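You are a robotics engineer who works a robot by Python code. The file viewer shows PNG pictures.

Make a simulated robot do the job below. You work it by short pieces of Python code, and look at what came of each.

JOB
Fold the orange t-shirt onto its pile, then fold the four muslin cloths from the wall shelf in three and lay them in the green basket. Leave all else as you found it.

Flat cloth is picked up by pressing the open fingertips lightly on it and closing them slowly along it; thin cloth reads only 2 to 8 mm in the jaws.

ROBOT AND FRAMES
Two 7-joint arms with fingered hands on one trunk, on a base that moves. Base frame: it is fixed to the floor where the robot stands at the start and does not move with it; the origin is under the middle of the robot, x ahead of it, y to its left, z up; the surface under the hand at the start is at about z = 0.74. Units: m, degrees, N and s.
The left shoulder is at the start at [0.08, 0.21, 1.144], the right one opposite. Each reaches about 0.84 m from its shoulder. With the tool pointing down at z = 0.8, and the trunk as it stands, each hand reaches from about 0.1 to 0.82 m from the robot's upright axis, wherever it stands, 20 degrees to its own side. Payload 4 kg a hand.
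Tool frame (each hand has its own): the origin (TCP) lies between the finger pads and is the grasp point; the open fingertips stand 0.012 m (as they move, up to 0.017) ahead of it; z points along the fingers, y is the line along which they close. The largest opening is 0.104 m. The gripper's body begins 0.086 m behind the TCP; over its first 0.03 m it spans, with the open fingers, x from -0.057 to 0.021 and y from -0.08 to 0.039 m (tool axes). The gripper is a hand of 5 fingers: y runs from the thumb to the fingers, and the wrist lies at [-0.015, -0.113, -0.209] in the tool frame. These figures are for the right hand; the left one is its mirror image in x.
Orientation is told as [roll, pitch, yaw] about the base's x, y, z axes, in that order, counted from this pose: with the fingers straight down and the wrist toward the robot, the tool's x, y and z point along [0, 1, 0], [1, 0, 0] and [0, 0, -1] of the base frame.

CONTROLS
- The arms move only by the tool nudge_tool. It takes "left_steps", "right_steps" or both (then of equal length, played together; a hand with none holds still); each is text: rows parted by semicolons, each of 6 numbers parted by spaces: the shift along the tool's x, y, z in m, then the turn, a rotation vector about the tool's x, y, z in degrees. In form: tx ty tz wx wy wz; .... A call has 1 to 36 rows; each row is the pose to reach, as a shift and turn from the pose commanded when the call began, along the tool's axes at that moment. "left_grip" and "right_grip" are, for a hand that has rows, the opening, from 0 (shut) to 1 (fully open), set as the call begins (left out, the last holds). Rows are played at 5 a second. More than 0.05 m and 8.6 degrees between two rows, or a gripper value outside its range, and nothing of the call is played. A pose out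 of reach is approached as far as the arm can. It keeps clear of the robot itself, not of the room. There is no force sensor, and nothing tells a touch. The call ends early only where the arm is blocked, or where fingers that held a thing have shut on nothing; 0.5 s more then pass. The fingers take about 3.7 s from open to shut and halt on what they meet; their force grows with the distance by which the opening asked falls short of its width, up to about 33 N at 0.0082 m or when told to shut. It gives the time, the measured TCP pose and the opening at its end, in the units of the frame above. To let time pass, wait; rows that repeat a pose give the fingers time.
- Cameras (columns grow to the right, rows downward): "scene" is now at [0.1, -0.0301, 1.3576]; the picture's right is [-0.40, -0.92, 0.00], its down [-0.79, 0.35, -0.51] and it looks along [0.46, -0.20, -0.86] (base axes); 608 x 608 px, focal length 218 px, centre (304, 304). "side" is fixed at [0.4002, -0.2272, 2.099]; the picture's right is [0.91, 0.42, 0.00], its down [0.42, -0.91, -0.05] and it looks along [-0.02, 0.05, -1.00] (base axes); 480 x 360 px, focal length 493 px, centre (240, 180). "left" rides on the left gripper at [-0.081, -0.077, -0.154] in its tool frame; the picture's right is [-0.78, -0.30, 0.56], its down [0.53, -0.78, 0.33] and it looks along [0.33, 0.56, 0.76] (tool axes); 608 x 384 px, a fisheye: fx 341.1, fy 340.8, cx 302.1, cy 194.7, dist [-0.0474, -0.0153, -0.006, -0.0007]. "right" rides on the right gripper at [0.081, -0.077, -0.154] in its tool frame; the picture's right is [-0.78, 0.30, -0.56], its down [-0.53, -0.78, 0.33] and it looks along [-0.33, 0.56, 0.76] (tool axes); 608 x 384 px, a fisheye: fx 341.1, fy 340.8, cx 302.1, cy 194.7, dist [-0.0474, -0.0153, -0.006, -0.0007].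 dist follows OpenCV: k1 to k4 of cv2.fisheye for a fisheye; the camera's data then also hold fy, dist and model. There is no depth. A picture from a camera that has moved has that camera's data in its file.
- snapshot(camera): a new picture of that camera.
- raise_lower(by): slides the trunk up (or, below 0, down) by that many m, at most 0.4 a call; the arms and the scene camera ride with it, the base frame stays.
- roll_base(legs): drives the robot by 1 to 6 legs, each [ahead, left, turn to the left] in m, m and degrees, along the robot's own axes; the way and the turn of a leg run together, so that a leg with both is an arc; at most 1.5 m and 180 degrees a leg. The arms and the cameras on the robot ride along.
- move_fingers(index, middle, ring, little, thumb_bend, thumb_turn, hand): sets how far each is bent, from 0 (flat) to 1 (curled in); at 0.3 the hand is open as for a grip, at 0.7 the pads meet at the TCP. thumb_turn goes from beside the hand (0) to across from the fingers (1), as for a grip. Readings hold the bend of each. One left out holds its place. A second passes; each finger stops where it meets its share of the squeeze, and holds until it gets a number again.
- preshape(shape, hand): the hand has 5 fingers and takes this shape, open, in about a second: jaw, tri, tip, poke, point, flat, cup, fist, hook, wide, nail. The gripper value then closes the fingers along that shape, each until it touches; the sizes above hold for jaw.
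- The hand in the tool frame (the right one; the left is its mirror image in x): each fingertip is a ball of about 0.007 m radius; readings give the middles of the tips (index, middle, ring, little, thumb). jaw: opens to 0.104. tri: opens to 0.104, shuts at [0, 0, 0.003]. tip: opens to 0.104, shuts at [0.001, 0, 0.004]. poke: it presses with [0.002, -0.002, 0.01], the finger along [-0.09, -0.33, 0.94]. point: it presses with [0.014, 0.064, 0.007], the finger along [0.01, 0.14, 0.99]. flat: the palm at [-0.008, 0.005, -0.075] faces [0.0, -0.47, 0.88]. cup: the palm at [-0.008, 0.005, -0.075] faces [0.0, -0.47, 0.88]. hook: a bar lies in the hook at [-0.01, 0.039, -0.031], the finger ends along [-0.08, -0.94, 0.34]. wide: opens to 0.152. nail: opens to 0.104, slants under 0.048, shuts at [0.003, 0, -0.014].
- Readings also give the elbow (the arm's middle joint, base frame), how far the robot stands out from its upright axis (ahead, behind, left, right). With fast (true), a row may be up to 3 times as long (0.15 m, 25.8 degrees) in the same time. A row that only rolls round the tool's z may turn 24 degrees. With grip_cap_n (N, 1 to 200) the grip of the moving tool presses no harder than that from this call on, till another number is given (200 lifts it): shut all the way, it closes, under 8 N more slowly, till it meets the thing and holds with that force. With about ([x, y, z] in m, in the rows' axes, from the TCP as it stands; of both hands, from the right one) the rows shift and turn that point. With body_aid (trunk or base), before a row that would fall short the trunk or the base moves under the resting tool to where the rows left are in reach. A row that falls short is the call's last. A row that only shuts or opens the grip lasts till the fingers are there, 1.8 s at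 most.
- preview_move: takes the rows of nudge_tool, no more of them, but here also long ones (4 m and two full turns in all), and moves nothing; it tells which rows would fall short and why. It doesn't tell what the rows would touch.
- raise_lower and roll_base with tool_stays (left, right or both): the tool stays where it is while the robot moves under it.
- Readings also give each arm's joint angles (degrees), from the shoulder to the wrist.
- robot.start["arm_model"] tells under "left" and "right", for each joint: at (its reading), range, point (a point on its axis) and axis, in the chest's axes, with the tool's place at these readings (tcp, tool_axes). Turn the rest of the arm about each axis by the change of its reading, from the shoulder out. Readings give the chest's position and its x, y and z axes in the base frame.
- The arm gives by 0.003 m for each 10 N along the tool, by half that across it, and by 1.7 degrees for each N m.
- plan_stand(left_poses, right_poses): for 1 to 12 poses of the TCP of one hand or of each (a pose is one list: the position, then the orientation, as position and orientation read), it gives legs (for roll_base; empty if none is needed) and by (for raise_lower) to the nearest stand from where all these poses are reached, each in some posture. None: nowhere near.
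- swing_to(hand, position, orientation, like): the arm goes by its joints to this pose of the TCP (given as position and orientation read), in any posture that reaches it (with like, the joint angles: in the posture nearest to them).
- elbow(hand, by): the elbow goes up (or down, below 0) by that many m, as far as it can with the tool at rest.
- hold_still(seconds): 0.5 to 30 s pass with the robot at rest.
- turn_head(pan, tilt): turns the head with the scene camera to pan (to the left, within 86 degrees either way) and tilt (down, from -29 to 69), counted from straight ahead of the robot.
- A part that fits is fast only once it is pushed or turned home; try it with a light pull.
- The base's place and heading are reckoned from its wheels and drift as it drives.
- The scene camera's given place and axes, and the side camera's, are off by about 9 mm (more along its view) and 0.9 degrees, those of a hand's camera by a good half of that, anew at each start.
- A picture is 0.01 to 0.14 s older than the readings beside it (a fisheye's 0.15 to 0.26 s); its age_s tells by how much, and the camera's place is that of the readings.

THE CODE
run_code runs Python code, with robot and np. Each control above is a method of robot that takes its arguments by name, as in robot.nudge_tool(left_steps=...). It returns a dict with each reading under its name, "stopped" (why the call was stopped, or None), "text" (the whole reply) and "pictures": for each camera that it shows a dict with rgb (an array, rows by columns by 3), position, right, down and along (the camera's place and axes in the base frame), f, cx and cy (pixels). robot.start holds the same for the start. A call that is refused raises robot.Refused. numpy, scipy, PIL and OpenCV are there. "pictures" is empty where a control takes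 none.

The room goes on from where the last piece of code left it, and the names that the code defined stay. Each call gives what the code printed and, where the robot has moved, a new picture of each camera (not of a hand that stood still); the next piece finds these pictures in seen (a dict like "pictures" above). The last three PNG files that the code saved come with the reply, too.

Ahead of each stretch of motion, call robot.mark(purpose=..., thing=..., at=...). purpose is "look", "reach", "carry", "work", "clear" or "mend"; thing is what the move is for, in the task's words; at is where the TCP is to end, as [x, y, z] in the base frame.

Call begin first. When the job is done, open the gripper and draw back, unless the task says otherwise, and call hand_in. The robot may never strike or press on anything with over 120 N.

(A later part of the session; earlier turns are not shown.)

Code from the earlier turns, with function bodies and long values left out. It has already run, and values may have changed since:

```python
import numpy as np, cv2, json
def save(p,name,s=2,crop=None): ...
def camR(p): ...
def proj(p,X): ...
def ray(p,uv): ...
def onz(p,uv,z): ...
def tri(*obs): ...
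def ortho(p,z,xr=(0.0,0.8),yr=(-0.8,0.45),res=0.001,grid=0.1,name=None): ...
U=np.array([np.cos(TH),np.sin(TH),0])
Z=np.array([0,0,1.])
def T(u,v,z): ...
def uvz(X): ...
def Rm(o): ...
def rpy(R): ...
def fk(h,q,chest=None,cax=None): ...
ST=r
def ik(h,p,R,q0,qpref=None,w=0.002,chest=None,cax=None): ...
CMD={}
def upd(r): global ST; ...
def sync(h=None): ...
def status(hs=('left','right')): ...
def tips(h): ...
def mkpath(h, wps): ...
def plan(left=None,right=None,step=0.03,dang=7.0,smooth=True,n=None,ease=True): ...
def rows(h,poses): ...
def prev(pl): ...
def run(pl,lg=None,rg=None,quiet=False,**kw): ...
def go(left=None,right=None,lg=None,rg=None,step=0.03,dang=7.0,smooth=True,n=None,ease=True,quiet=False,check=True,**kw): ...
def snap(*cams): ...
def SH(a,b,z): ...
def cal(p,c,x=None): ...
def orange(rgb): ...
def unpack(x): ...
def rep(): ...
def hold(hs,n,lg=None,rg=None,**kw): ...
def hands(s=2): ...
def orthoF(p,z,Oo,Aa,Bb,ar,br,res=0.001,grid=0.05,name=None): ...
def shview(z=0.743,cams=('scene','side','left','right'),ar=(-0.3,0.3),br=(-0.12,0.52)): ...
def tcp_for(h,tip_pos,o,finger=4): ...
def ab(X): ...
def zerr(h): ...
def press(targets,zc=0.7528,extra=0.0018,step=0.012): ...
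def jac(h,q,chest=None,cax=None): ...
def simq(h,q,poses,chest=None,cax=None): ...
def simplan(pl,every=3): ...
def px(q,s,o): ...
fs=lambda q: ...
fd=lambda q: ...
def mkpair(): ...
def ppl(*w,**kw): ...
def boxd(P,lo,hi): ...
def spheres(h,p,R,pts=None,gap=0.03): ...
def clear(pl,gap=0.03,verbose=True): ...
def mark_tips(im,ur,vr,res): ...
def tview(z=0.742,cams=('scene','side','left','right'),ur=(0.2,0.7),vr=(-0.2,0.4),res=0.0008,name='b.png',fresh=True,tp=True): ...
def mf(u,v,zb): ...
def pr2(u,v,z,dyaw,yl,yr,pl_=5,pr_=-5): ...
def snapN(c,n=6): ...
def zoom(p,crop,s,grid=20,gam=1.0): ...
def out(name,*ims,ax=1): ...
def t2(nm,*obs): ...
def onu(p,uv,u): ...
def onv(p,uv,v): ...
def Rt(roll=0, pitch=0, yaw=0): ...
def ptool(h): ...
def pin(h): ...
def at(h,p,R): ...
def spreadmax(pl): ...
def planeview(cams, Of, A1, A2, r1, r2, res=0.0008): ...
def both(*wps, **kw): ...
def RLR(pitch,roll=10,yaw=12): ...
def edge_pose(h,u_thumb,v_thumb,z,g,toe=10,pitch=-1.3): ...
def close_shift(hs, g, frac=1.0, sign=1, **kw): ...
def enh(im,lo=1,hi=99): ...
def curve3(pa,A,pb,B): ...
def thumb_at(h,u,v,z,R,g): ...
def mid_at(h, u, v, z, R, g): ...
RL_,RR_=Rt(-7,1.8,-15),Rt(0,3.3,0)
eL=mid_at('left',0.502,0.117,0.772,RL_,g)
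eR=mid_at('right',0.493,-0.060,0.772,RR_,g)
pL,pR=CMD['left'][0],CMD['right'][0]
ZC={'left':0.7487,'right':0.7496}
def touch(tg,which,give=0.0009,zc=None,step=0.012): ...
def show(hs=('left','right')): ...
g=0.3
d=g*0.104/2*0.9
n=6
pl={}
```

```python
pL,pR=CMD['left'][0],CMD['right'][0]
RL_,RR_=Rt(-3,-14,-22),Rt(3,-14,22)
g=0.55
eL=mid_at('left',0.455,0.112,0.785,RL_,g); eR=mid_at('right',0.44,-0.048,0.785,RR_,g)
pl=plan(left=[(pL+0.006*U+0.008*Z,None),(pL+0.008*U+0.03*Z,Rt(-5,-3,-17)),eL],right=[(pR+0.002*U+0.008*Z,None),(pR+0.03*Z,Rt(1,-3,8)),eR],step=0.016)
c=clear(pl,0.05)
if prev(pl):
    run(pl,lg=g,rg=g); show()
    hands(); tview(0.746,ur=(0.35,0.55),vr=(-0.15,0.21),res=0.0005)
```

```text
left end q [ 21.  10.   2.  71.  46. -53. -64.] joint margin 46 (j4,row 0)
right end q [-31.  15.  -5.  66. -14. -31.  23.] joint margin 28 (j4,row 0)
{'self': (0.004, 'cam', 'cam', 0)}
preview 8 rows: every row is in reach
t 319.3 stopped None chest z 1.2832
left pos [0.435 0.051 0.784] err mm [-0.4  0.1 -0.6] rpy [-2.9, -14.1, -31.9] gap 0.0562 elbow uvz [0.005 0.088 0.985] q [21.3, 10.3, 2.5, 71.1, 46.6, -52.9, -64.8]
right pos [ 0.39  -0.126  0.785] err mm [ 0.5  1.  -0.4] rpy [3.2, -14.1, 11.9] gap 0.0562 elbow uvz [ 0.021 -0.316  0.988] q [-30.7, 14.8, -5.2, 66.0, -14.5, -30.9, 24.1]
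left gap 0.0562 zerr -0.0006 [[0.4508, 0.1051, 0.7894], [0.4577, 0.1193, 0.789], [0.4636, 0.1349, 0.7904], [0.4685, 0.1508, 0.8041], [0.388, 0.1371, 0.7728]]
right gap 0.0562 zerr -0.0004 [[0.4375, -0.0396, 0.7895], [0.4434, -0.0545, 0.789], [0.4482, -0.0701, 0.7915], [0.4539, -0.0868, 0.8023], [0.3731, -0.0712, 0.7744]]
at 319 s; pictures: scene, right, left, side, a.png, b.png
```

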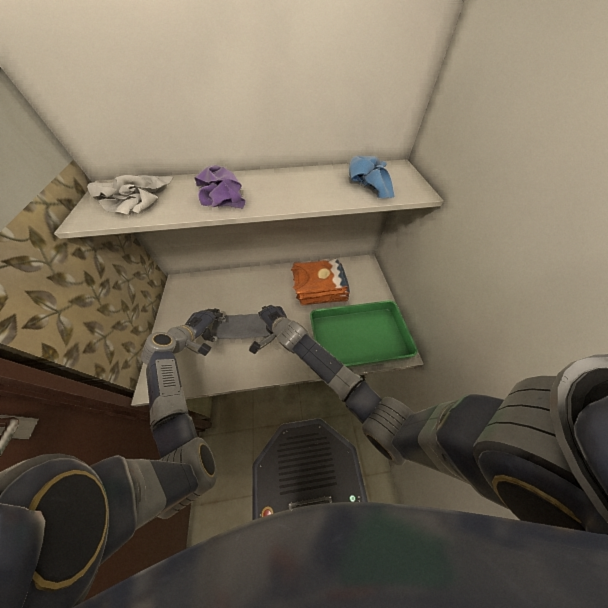

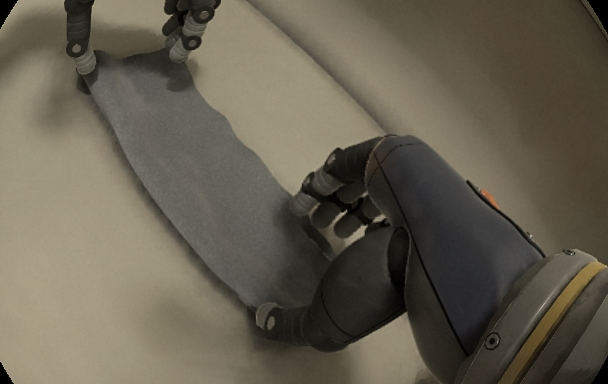

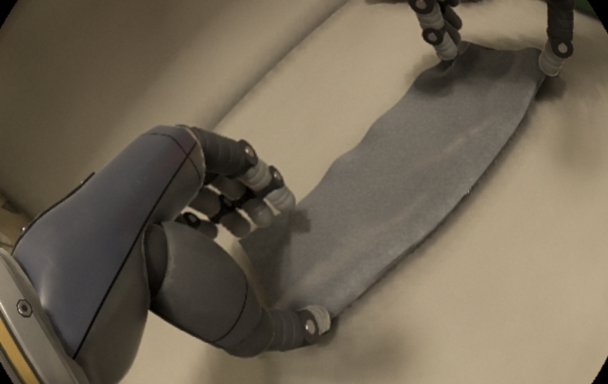

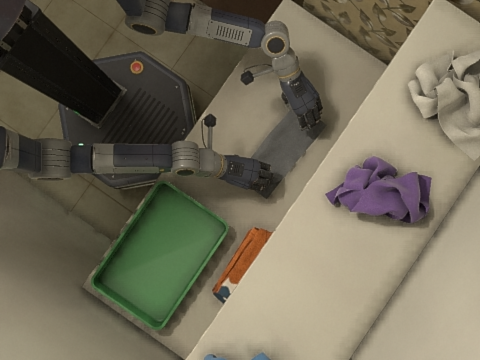

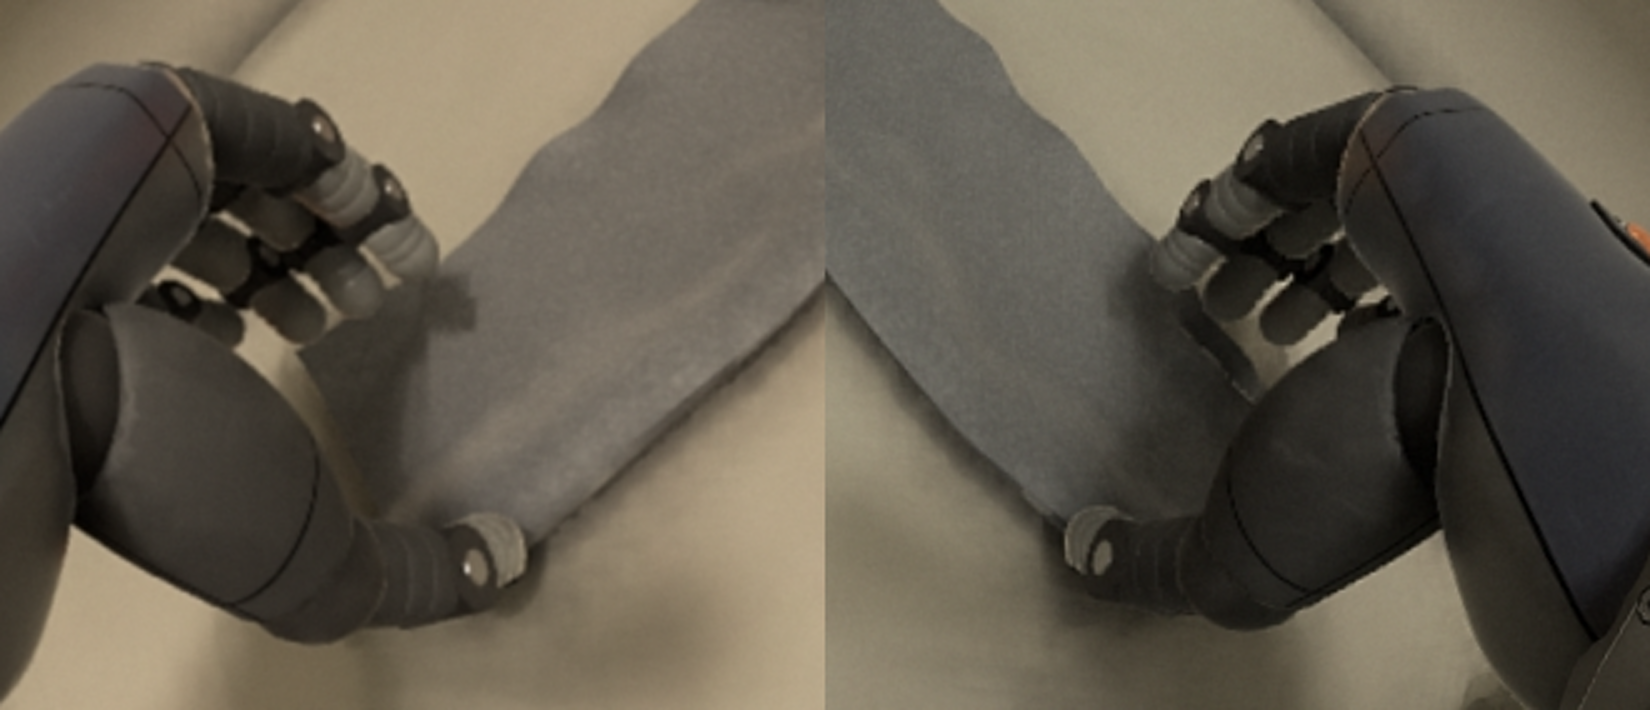

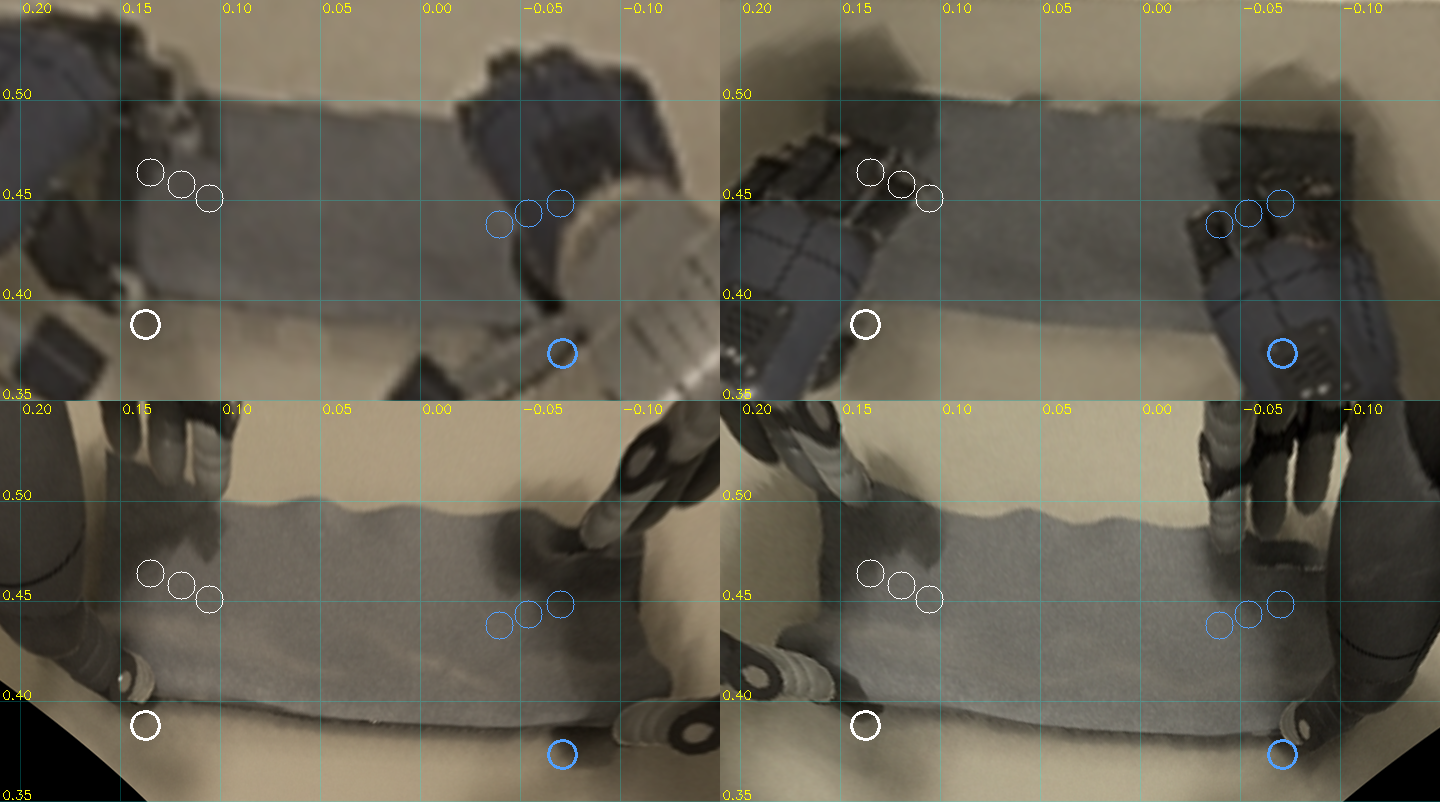

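```python
g=0.5
RL_,RR_=Rt(0,-0.8,-24),Rt(0,-0.8,24)
eL=edge_pose('left',0.420,0.137,0.766,g,toe=24,pitch=-0.8); eR=edge_pose('right',0.403,-0.072,0.767,g,toe=24,pitch=-0.8)
robot.mark(purpose='carry',thing='grey muslin cloth',at=list(T(0.215,0.125,0.756)))
go(left=[eL],right=[eR],lg=g,rg=g,step=0.015,check=False,quiet=True)
touch({'left':None,'right':None},'t',give=0.0008,zc={'left':0.7518,'right':0.7530})
pL,pR=CMD['left'][0],CMD['right'][0]
go(left=[(pL-0.05*U,None)],right=[(pR-0.04*U,None)],step=0.015,check=False,quiet=True); show()
hands(); tview(0.746,ur=(0.31,0.53),vr=(-0.15,0.21),res=0.0005)
```

```text
left give mm 0.9 [[0.4782, 0.1054, 0.7515], [0.4855, 0.1199, 0.7521], [0.4925, 0.1341, 0.7546], [0.5008, 0.1482, 0.7683], [0.4194, 0.1375, 0.7518]]
right give mm 0.2 [[0.462, -0.0393, 0.7522], [0.4696, -0.0542, 0.7522], [0.4772, -0.0684, 0.7562], [0.4833, -0.0823, 0.768], [0.4048, -0.0712, 0.7524]]
left gap 0.0518 zerr -0.0001 [[0.4276, 0.105, 0.7511], [0.4349, 0.1195, 0.7517], [0.4419, 0.1338, 0.7542], [0.4502, 0.1479, 0.7679], [0.3688, 0.1372, 0.7514]]
right gap 0.0518 zerr -0.0007 [[0.4214, -0.039, 0.7522], [0.4291, -0.054, 0.7522], [0.4367, -0.0681, 0.7563], [0.4428, -0.082, 0.7681], [0.3643, -0.071, 0.7524]]
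at 323 s; pictures: scene, right, left, side, a.png, b.png
```

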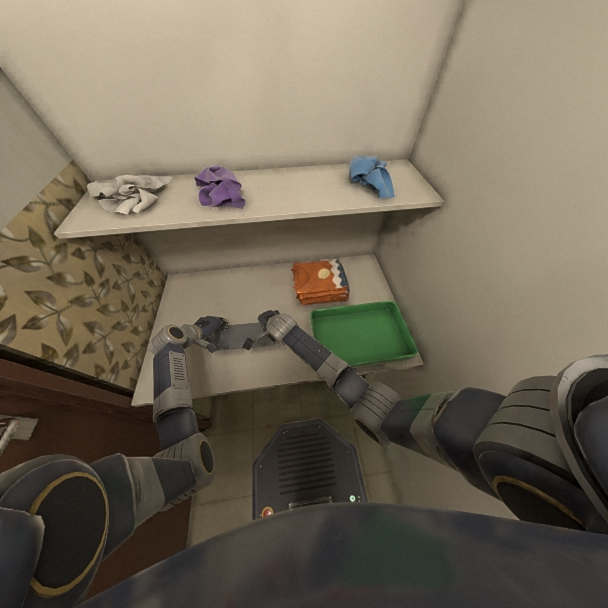

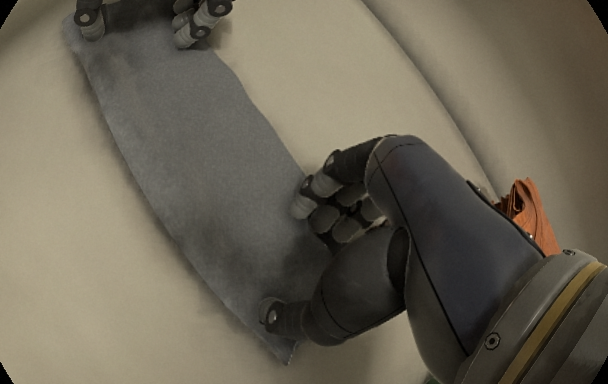

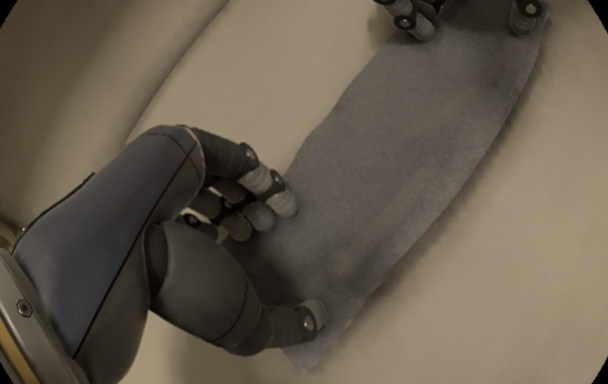

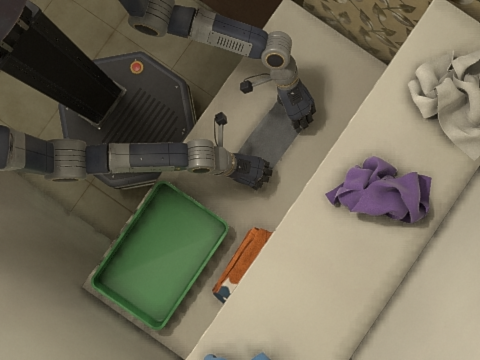

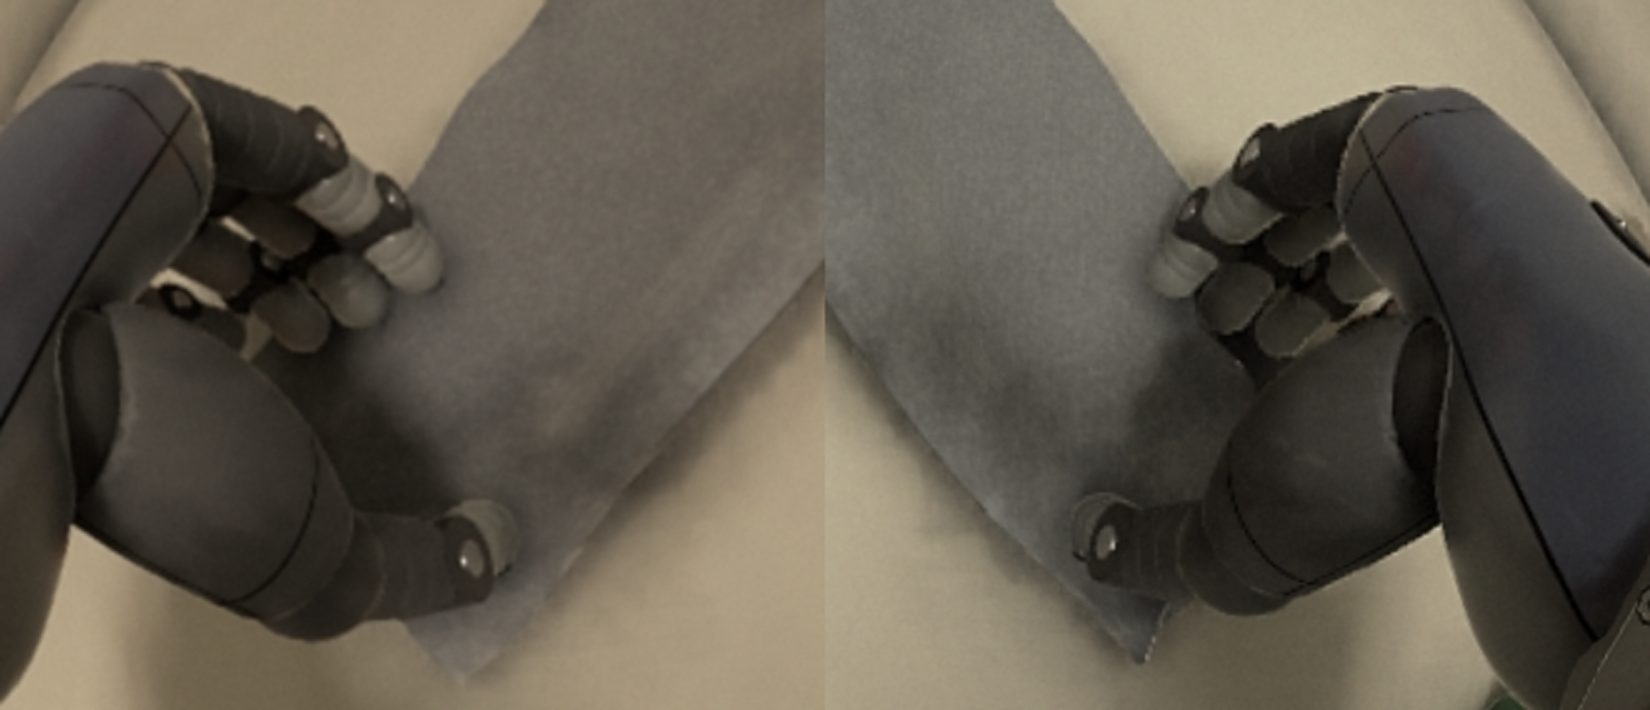

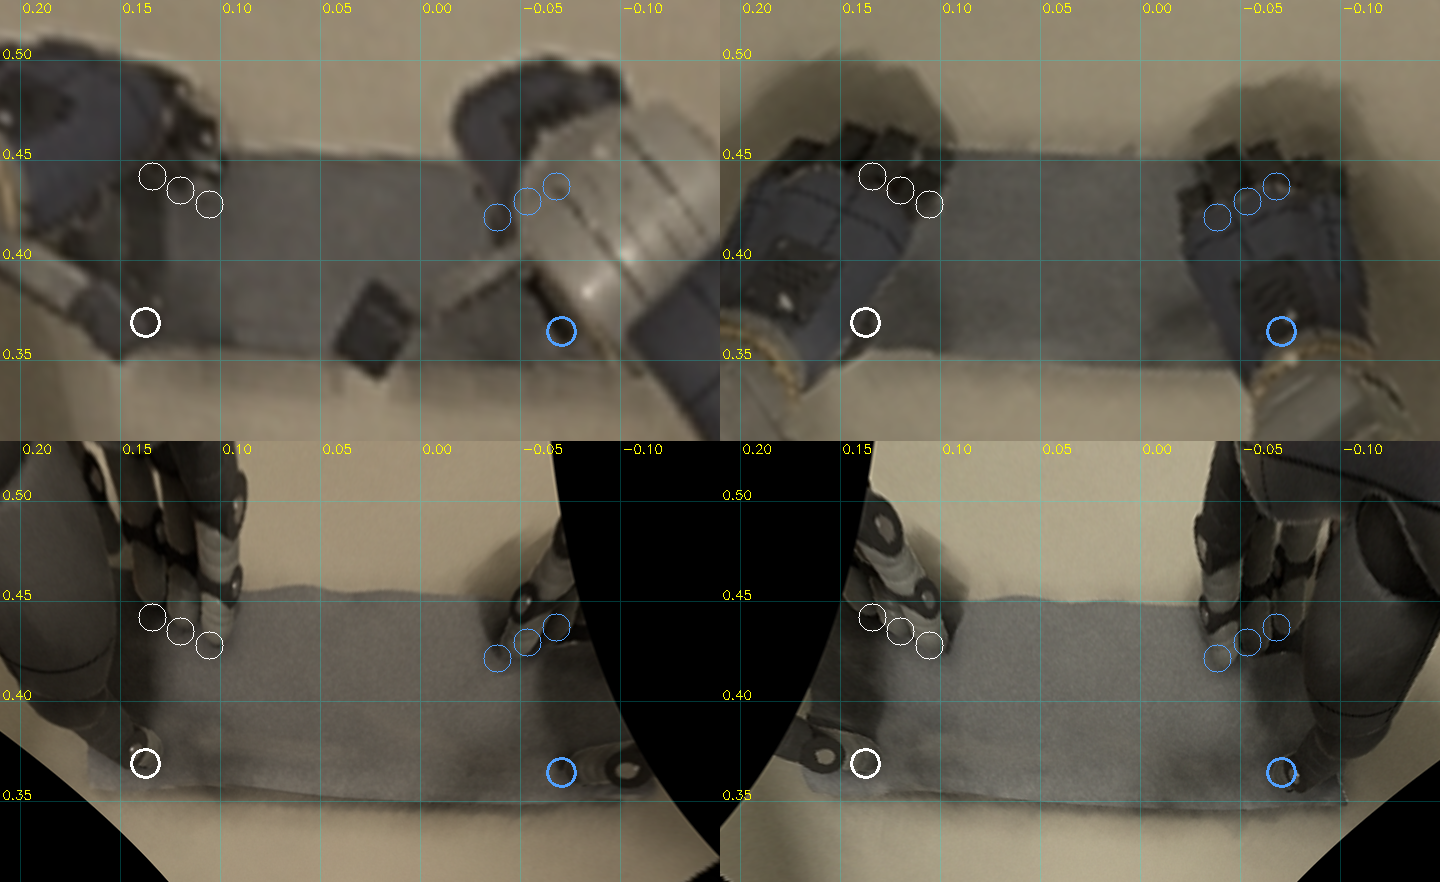

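```python
D=snapN('side',3); Dc=cal(D,'side'); out('a.png',zoom(D,(40,20,220,200),5,gam=0.6))
def fing_at(h,u,v,z,R,g):
    sx=1 if h=='right' else -1
    return (T(u,v,z)-R@np.array([-0.0025*sx,g*0.104/2+0.0075,0.004]),R)
pL,pR=CMD['left'][0],CMD['right'][0]
for toe,pit in((30,-55),(40,-55),(40,-45)):
    RLp,RRp=Rt(0,pit,-toe),Rt(0,pit,toe)
    pl=plan(left=[(pL-0.166*U,None),fing_at('left',0.225,0.12,0.765,RLp,0.45),fing_at('left',0.203,0.12,0.752,RLp,0.45)],right=[(pR-0.162*U,None),fing_at('right',0.222,-0.058,0.765,RRp,0.45),fing_at('right',0.2,-0.058,0.752,RRp,0.45)])
    print(toe,pit); clear(pl,0.045); prev(pl)
    for h in pl:
        p,R=pl[h][-1]; print(h,'wrist',uvz(p+R@np.array([-0.015*(1 if h=='right' else -1),-0.113,-0.209])).round(3),'cam',uvz(p+R@np.array([0.081*(1 if h=='right' else -1),-0.077,-0.154])).round(3))
print(uvz(ST['chest position']))
```

```text
30 -55
left end q [  40.    1.   49.   36.   67. -108. -146.] joint margin 7 (j6,row 16)
right end q [ -57.   -6.  -21.   42. -129.  -70.  151.] joint margin 20 (j7,row 15)
{'table': (0.03, 'left', 'thumb', 12), 'self': (0.042, 'cam', 'cam', 3)}
preview 17 rows: every row is in reach
left wrist [-0.013  0.259  0.756] cam [-0.004  0.143  0.754]
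right wrist [-0.016 -0.197  0.756] cam [-0.007 -0.081  0.754]
40 -55
left end q [  53.   10.   44.   29.   48. -113. -149.] joint margin 2 (j6,row 16)
right end q [ -63.  -10.   -4.   45. -149.  -62.  162.] joint margin 8 (j7,row 15)
{'Lwall': (0.042, 'left', 'wrist', 15), 'table': (0.023, 'left', 'thumb', 13), 'self': (0.042, 'cam', 'cam', 4)}
preview 17 rows: every row is in reach
left wrist [0.014 0.295 0.756] cam [0.003 0.179 0.754]
right wrist [ 0.011 -0.233  0.756] cam [-0.    -0.117  0.754]
40 -45
left end q [  37.   -0.   42.   49.   65. -105. -137.] joint margin 10 (j6,row 15)
right end q [ -60.  -16.   -4.   61. -144.  -43.  154.] joint margin 16 (j7,row 14)
{'Lwall': (0.045, 'left', 'wrist', 14), 'table': (0.031, 'left', 'thumb', 13), 'self': (0.041, 'cam', 'cam', 4)}
preview 16 rows: every row is in reach
left wrist [0.018 0.292 0.801] cam [0.005 0.177 0.787]
right wrist [ 0.015 -0.23   0.801] cam [ 0.002 -0.115  0.787]
[-0.106 -0.132  1.283]
at 323 s; pictures: scene, side, a.png
```

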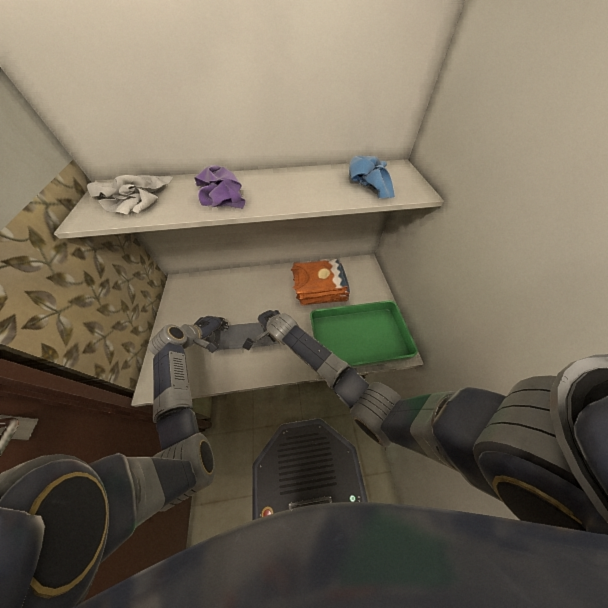

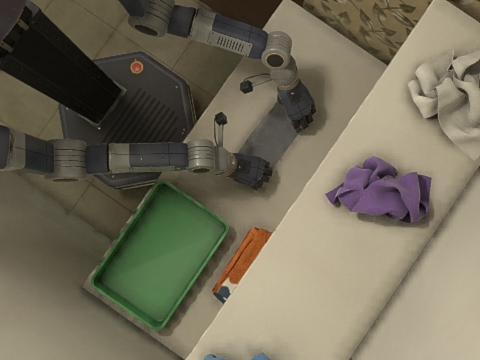

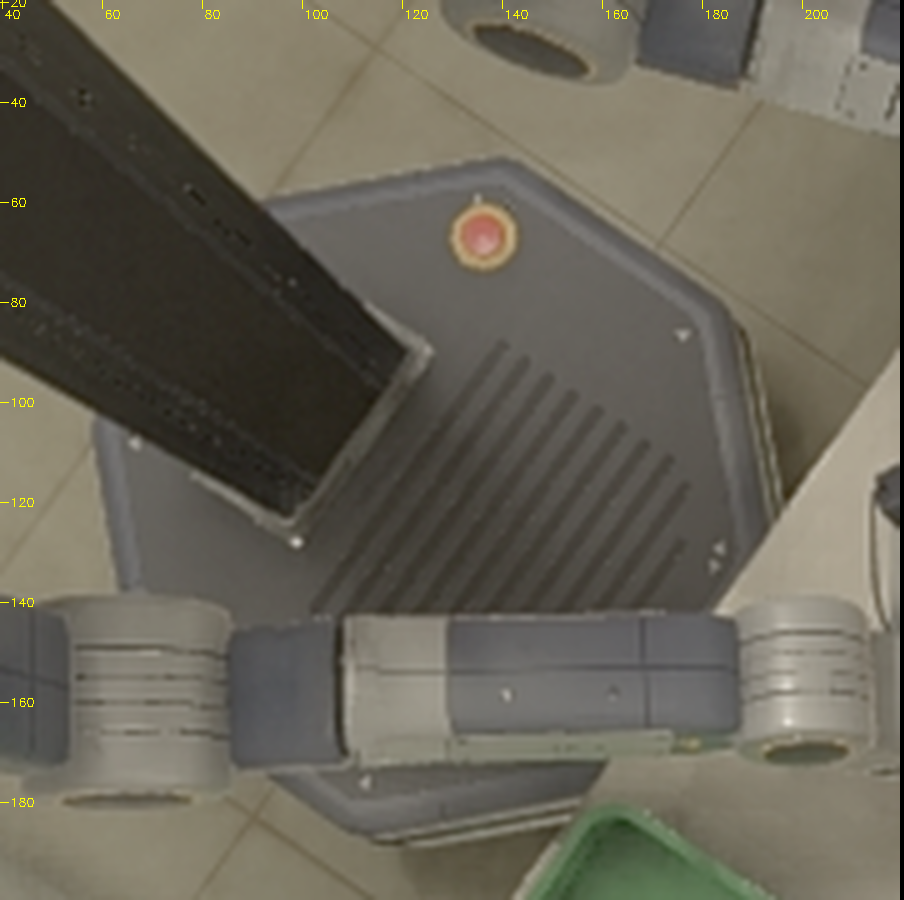

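```python
for z in(0.2,0.25,0.3): print(z,uvz(onz(Dc,(121,89),z)).round(3),uvz(onz(Dc,(98,123),z)).round(3))
ch0=np.array(ST['chest position']); cax=np.array(ST['chest axes']).T
for du,dz in((0,0),(-0.07,0),(-0.07,-0.06),(-0.10,-0.06)):
  for toe,pit in((20,-50),(30,-50)):
    RLp,RRp=Rt(0,pit,-toe),Rt(0,pit,toe); ch=ch0+du*U+dz*Z
    pl=plan(left=[(pL-0.166*U,None),fing_at('left',0.203,0.12,0.752,RLp,0.45)],right=[(pR-0.162*U,None),fing_at('right',0.2,-0.058,0.752,RRp,0.45)])
    print(du,dz,toe,pit,[ (simq(h,ST[h+'_joint angles'],pl[h],ch,cax)[-1].round(0).tolist()) for h in pl])
```

```text
0.2 [-0.205 -0.047  0.2  ] [-0.203 -0.207  0.2  ]
0.25 [-0.188 -0.05   0.25 ] [-0.186 -0.206  0.25 ]
0.3 [-0.171 -0.053  0.3  ] [-0.17  -0.204  0.3  ]
0 0 20 -50 [[31.0, -14.0, 34.0, 51.0, 98.0, -90.0, -140.0], [-54.0, -3.0, -33.0, 46.0, -106.0, -74.0, 139.0]]
0 0 30 -50 [[29.0, -5.0, 46.0, 46.0, 79.0, -101.0, -139.0], [-55.0, -10.0, -19.0, 51.0, -128.0, -61.0, 146.0]]
-0.07 0 20 -50 [[36.0, -8.0, 21.0, 50.0, 100.0, -81.0, -138.0], [-50.0, -1.0, -21.0, 44.0, -119.0, -62.0, 143.0]]
-0.07 0 30 -50 [[38.0, -0.0, 27.0, 43.0, 84.0, -91.0, -137.0], [-49.0, -6.0, -9.0, 48.0, -143.0, -51.0, 156.0]]
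-0.07 -0.06 20 -50 [[36.0, -17.0, 17.0, 69.0, 102.0, -77.0, -127.0], [-46.0, -9.0, -19.0, 65.0, -119.0, -53.0, 131.0]]
-0.07 -0.06 30 -50 [[36.0, -9.0, 23.0, 64.0, 92.0, -88.0, -124.0], [-48.0, -13.0, -8.0, 68.0, -139.0, -41.0, 146.0]]
-0.1 -0.06 20 -50 [[35.0, -14.0, 14.0, 68.0, 103.0, -72.0, -126.0], [-44.0, -7.0, -16.0, 63.0, -122.0, -49.0, 134.0]]
-0.1 -0.06 30 -50 [[36.0, -6.0, 18.0, 62.0, 92.0, -84.0, -123.0], [-44.0, -10.0, -6.0, 66.0, -146.0, -37.0, 152.0]]
at 323 s; pictures: none, as the robot has not moved
```

```python
pL,pR=CMD['left'][0],CMD['right'][0]
go(left=[(pL-0.164*U-0.0002*Z,None)],right=[(pR-0.160*U-0.0005*Z,None)],step=0.022,check=False,quiet=True); show()
pL,pR=CMD['left'][0],CMD['right'][0]
go(left=[(pL+0.022*Z,None)],right=[(pR+0.022*Z,None)],n=2,check=False,quiet=True)
r=upd(robot.raise_lower(by=-0.06,tool_stays='both')); print(r['stopped']); status(); sync()
hands(); tview(0.744,ur=(0.14,0.34),vr=(-0.15,0.21),res=0.0005)
```

```text
left gap 0.0535 zerr -0.0006 [[0.2641, 0.1062, 0.7504], [0.2714, 0.1207, 0.751], [0.2784, 0.1349, 0.7535], [0.2866, 0.149, 0.7672], [0.2031, 0.1379, 0.7512]]
right gap 0.0522 zerr -0.0013 [[0.262, -0.0393, 0.7511], [0.2697, -0.0543, 0.7511], [0.2773, -0.0685, 0.7551], [0.2834, -0.0824, 0.7669], [0.2048, -0.0713, 0.7513]]
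None
t 327.3 stopped None chest z 1.2253
left pos [0.254 0.083 0.777] err mm [0.2 0.8 0.3] rpy [-0.2, -1.1, -34.0] gap 0.0522 elbow uvz [-0.118  0.03   0.943] q [26.7, -16.1, 5.9, 110.2, 34.1, -73.5, -59.8]
right pos [ 0.222 -0.096  0.777] err mm [ 1.1  1.3 -0.5] rpy [0.1, -1.1, 14.1] gap 0.052 elbow uvz [-0.039 -0.358  0.925] q [-40.6, 0.4, -14.0, 97.2, -20.1, -64.9, 33.8]
at 327 s; pictures: scene, right, left, side, a.png, b.png
```

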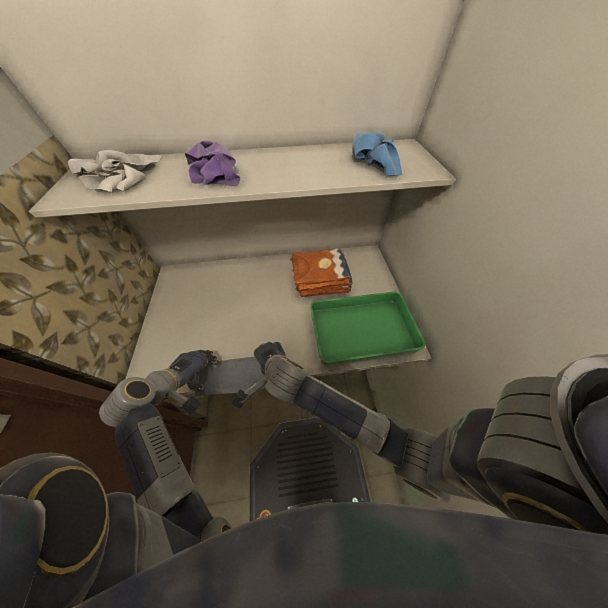

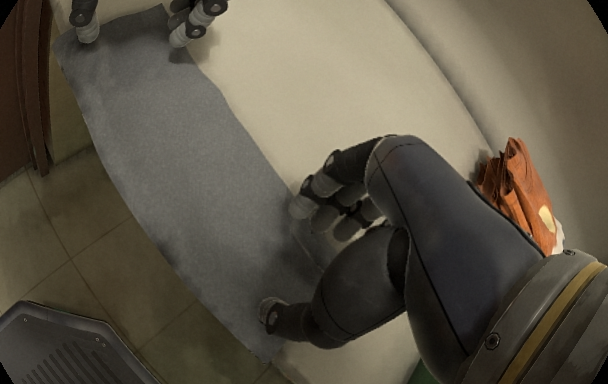

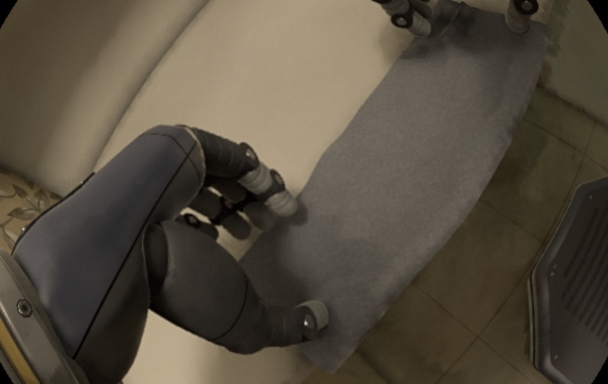

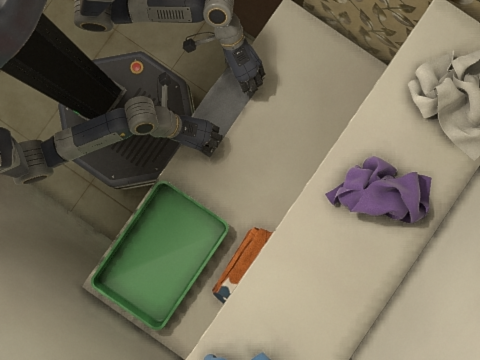

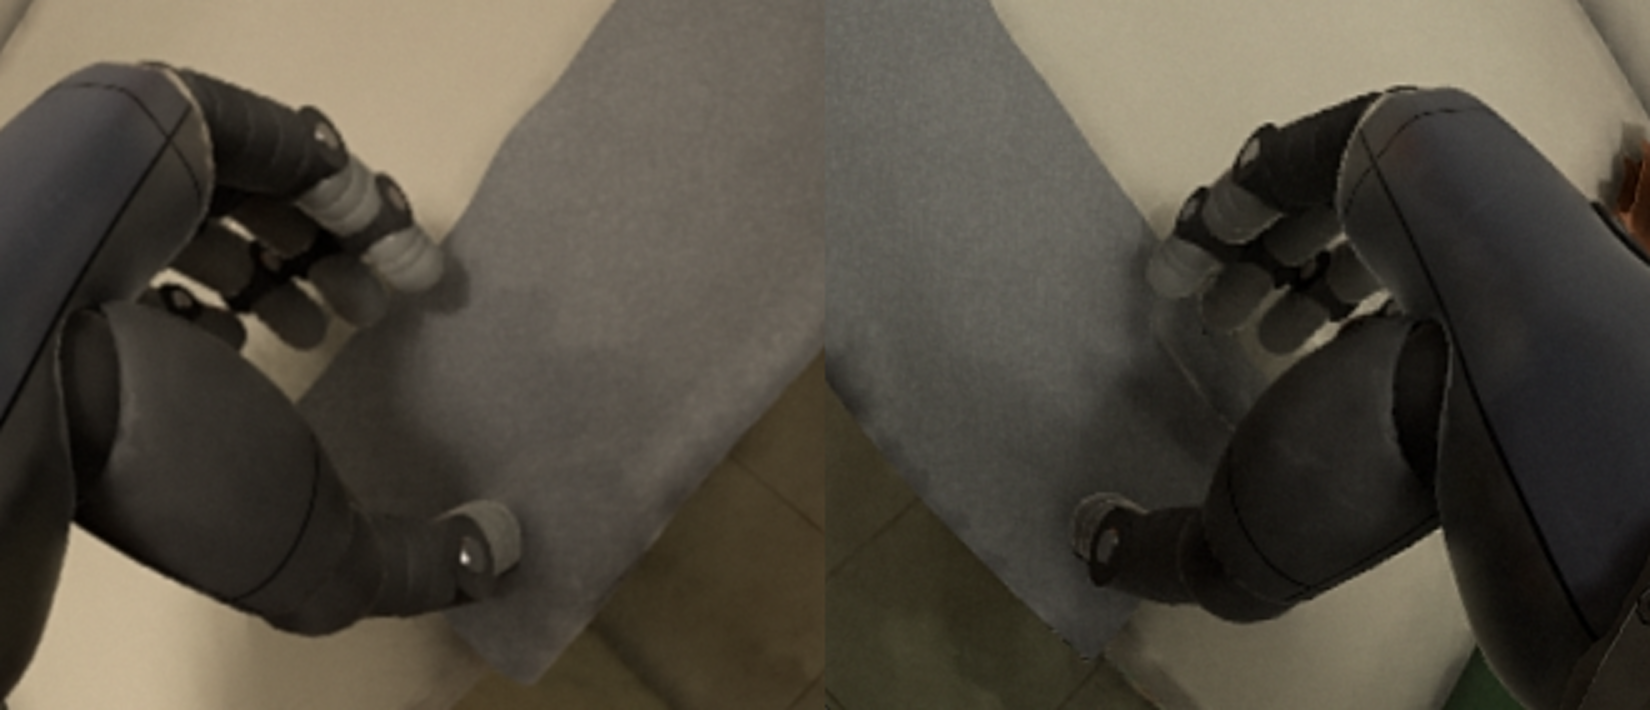

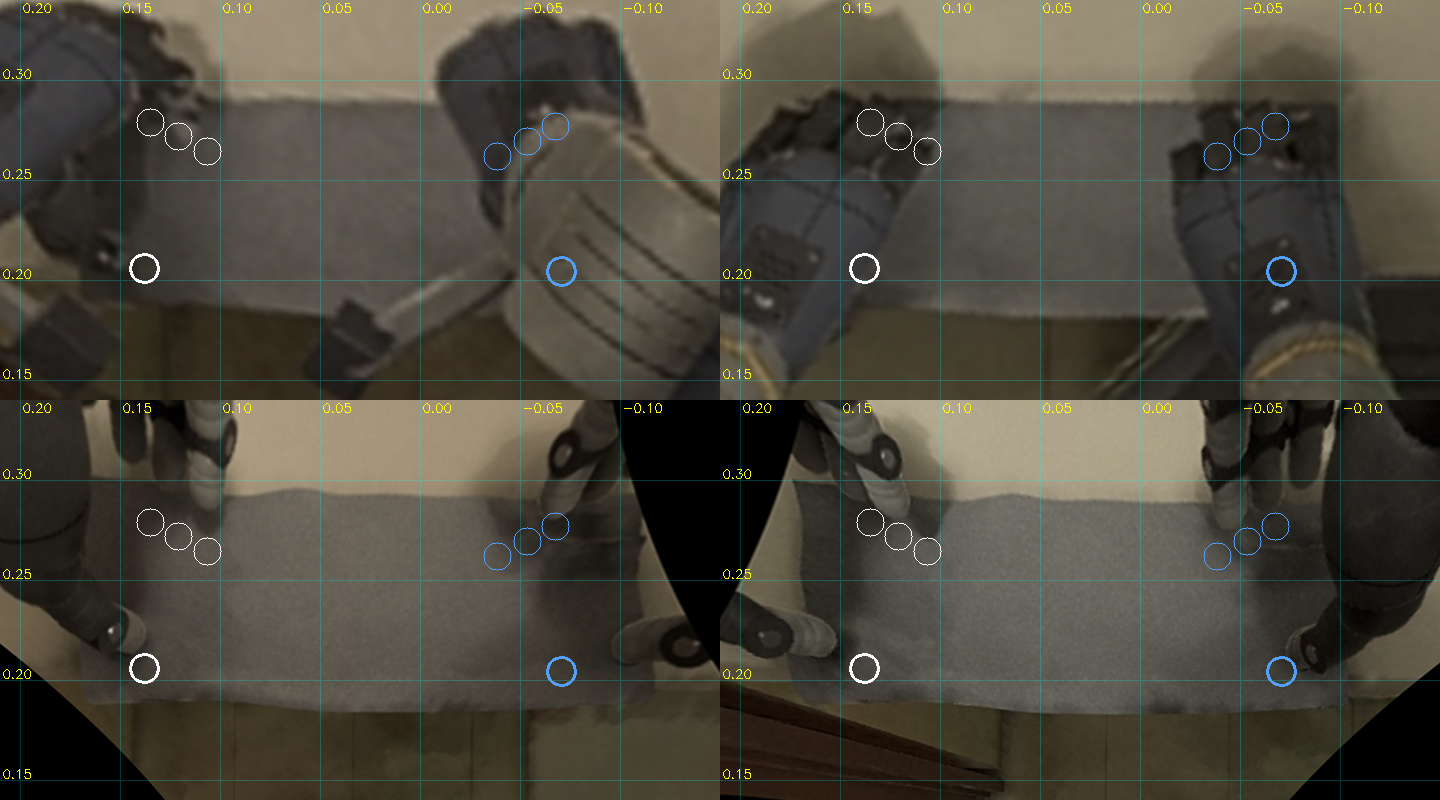

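```python
g=0.42
RLp,RRp=Rt(0,-62,-12),Rt(0,-62,12)
pl=plan(left=[fing_at('left',0.232,0.121,0.778,Rt(0,-14,-21),g),fing_at('left',0.220,0.121,0.772,Rt(0,-40,-16),g),fing_at('left',0.224,0.121,0.760,RLp,g)],
        right=[fing_at('right',0.229,-0.056,0.778,Rt(0,-14,21),g),fing_at('right',0.216,-0.056,0.772,Rt(0,-40,16),g),fing_at('right',0.220,-0.056,0.760,RRp,g)],step=0.03,dang=7.5)
c=clear(pl,0.045); ok=prev(pl)
print([uvz(p+R@[0,-0.0293,0.003])[[0,2]].round(3).tolist() for p,R in pl['right']])
if ok and c>0.005:
    robot.mark(purpose='reach',thing='grey muslin cloth',at=list(T(0.19,0.123,0.748)))
    run(pl,lg=g,rg=g); show()
    L,R=snap('left','right'); out('a.png',zoom(L,(150,100,500,384),2.3,gam=0.6),zoom(R,(108,100,458,384),2.3,gam=0.6))
```

```text
left end q [  42.  -19.   19.   59.  114.  -89. -140.] joint margin 26 (j6,row 9)
right end q [ -55.    2.  -37.   45. -102.  -88.  134.] joint margin 27 (j6,row 9)
{'table': (0.042, 'left', 'thumb', 9), 'self': (0.039, 'cam', 'cam', 9)}
preview 10 rows: every row is in reach
[[0.192, 0.771], [0.178, 0.767], [0.173, 0.762], [0.171, 0.754], [0.17, 0.746], [0.171, 0.737], [0.174, 0.729], [0.179, 0.721], [0.186, 0.714], [0.192, 0.709]]
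t 330.3 stopped None chest z 1.223
left pos [0.223 0.086 0.736] err mm [-1.1 -0.1  0.1] rpy [0.4, -62.0, -22.0] gap 0.0421 elbow uvz [-0.149  0.021  0.954] q [21.3, -22.8, 23.8, 59.7, 128.5, -82.4, -144.3]
right pos [ 0.19  -0.091  0.735] err mm [-0.3 -0.3 -0.8] rpy [-0.5, -62.0, 2.8] gap 0.0446 elbow uvz [-0.024 -0.356  0.923] q [-59.0, 1.7, -32.8, 45.7, -103.2, -87.9, 133.8]
left gap 0.0421 zerr 0.0001 [[0.2209, 0.1118, 0.7596], [0.2251, 0.1294, 0.7605], [0.2256, 0.1455, 0.7613], [0.2183, 0.1623, 0.7703], [0.1946, 0.1232, 0.7081]]
right gap 0.0446 zerr -0.0008 [[0.2182, -0.0484, 0.7583], [0.2209, -0.0647, 0.7599], [0.2215, -0.0805, 0.7621], [0.2151, -0.0992, 0.7682], [0.1913, -0.0605, 0.7082]]
at 330 s; pictures: scene, right, left, side, a.png
```

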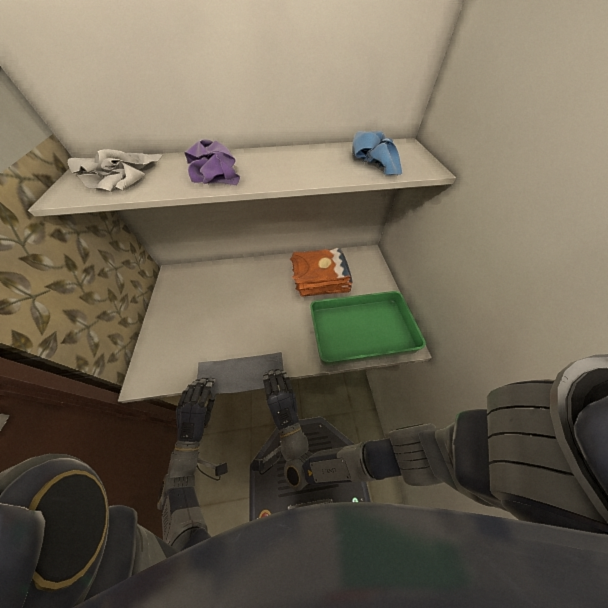

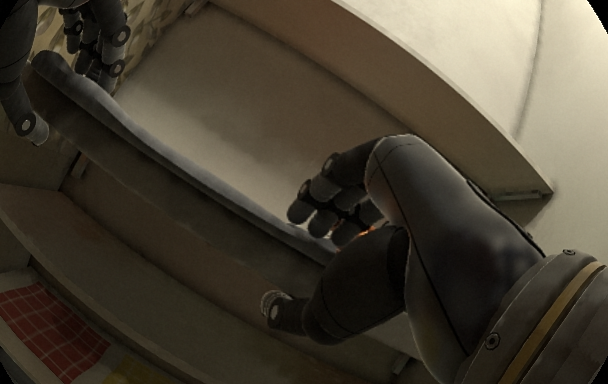

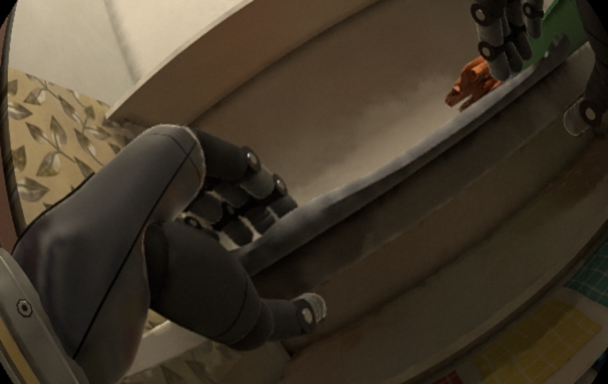

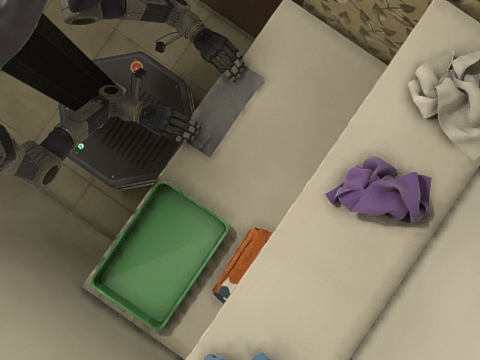

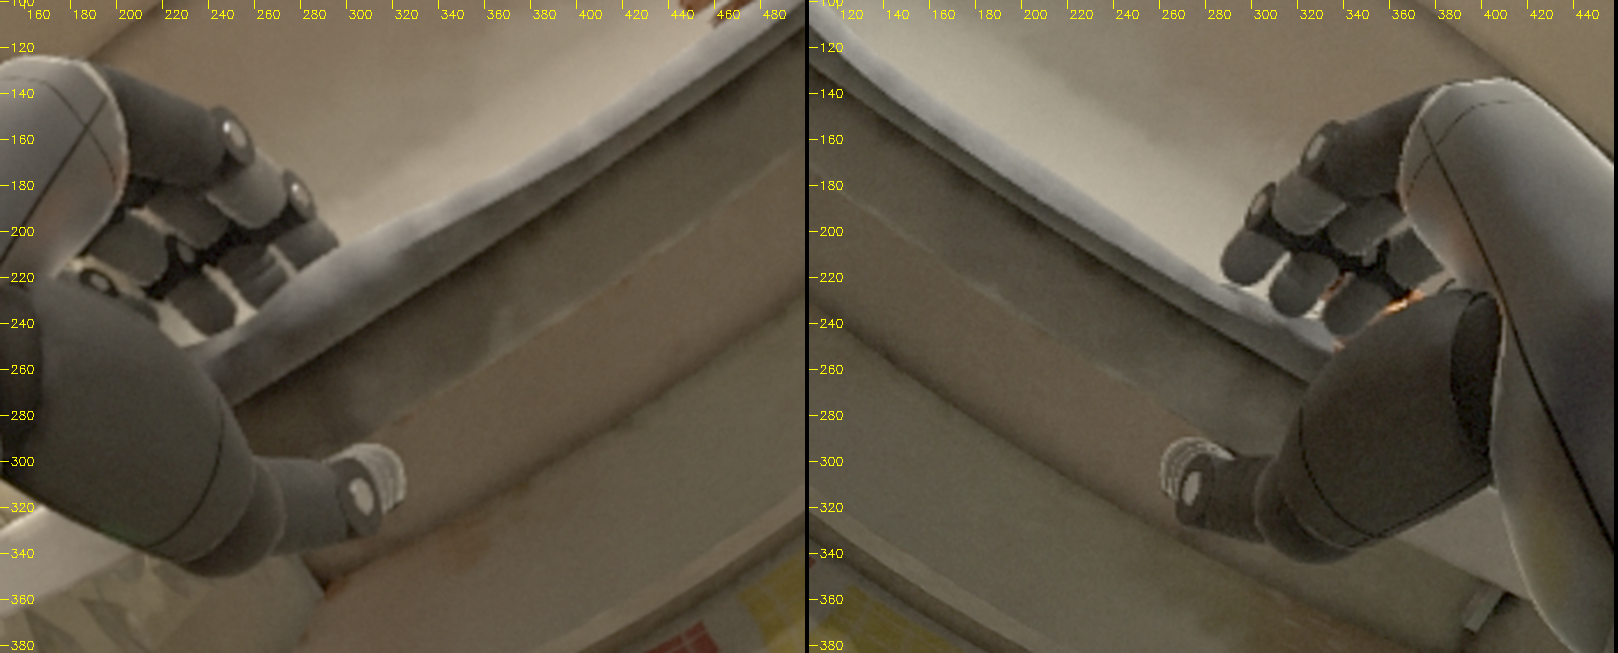

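```python
pl={}
for h in('left','right'):
    p,R=CMD[h]; dz=0.7510-uvz(tips(h))[:2,2].min()-0.0006
    pl[h]=[(p+0.6*dz*Z,R),(p+dz*Z,R),(p+dz*Z-0.005*U,R),(p+dz*Z-0.012*U,R),(p+dz*Z-0.019*U,R)]
run(pl,quiet=True); show()
L,R=snap('left','right'); out('a.png',zoom(L,(150,100,500,384),2.3,gam=0.6),zoom(R,(108,100,458,384),2.3,gam=0.6))
tview(0.744,cams=('scene','side'),ur=(0.12,0.32),vr=(-0.15,0.21),res=0.0005)
```

```text
left gap 0.0421 zerr -0.0007 [[0.2029, 0.1118, 0.7496], [0.2071, 0.1294, 0.7505], [0.2076, 0.1456, 0.7513], [0.2004, 0.1623, 0.7602], [0.1765, 0.1233, 0.6981]]
right gap 0.0446 zerr -0.0006 [[0.1992, -0.0479, 0.7505], [0.2019, -0.0642, 0.7522], [0.2025, -0.08, 0.7544], [0.1961, -0.0987, 0.7605], [0.1722, -0.0601, 0.7005]]
at 332 s; pictures: scene, right, left, side, a.png, b.png
```

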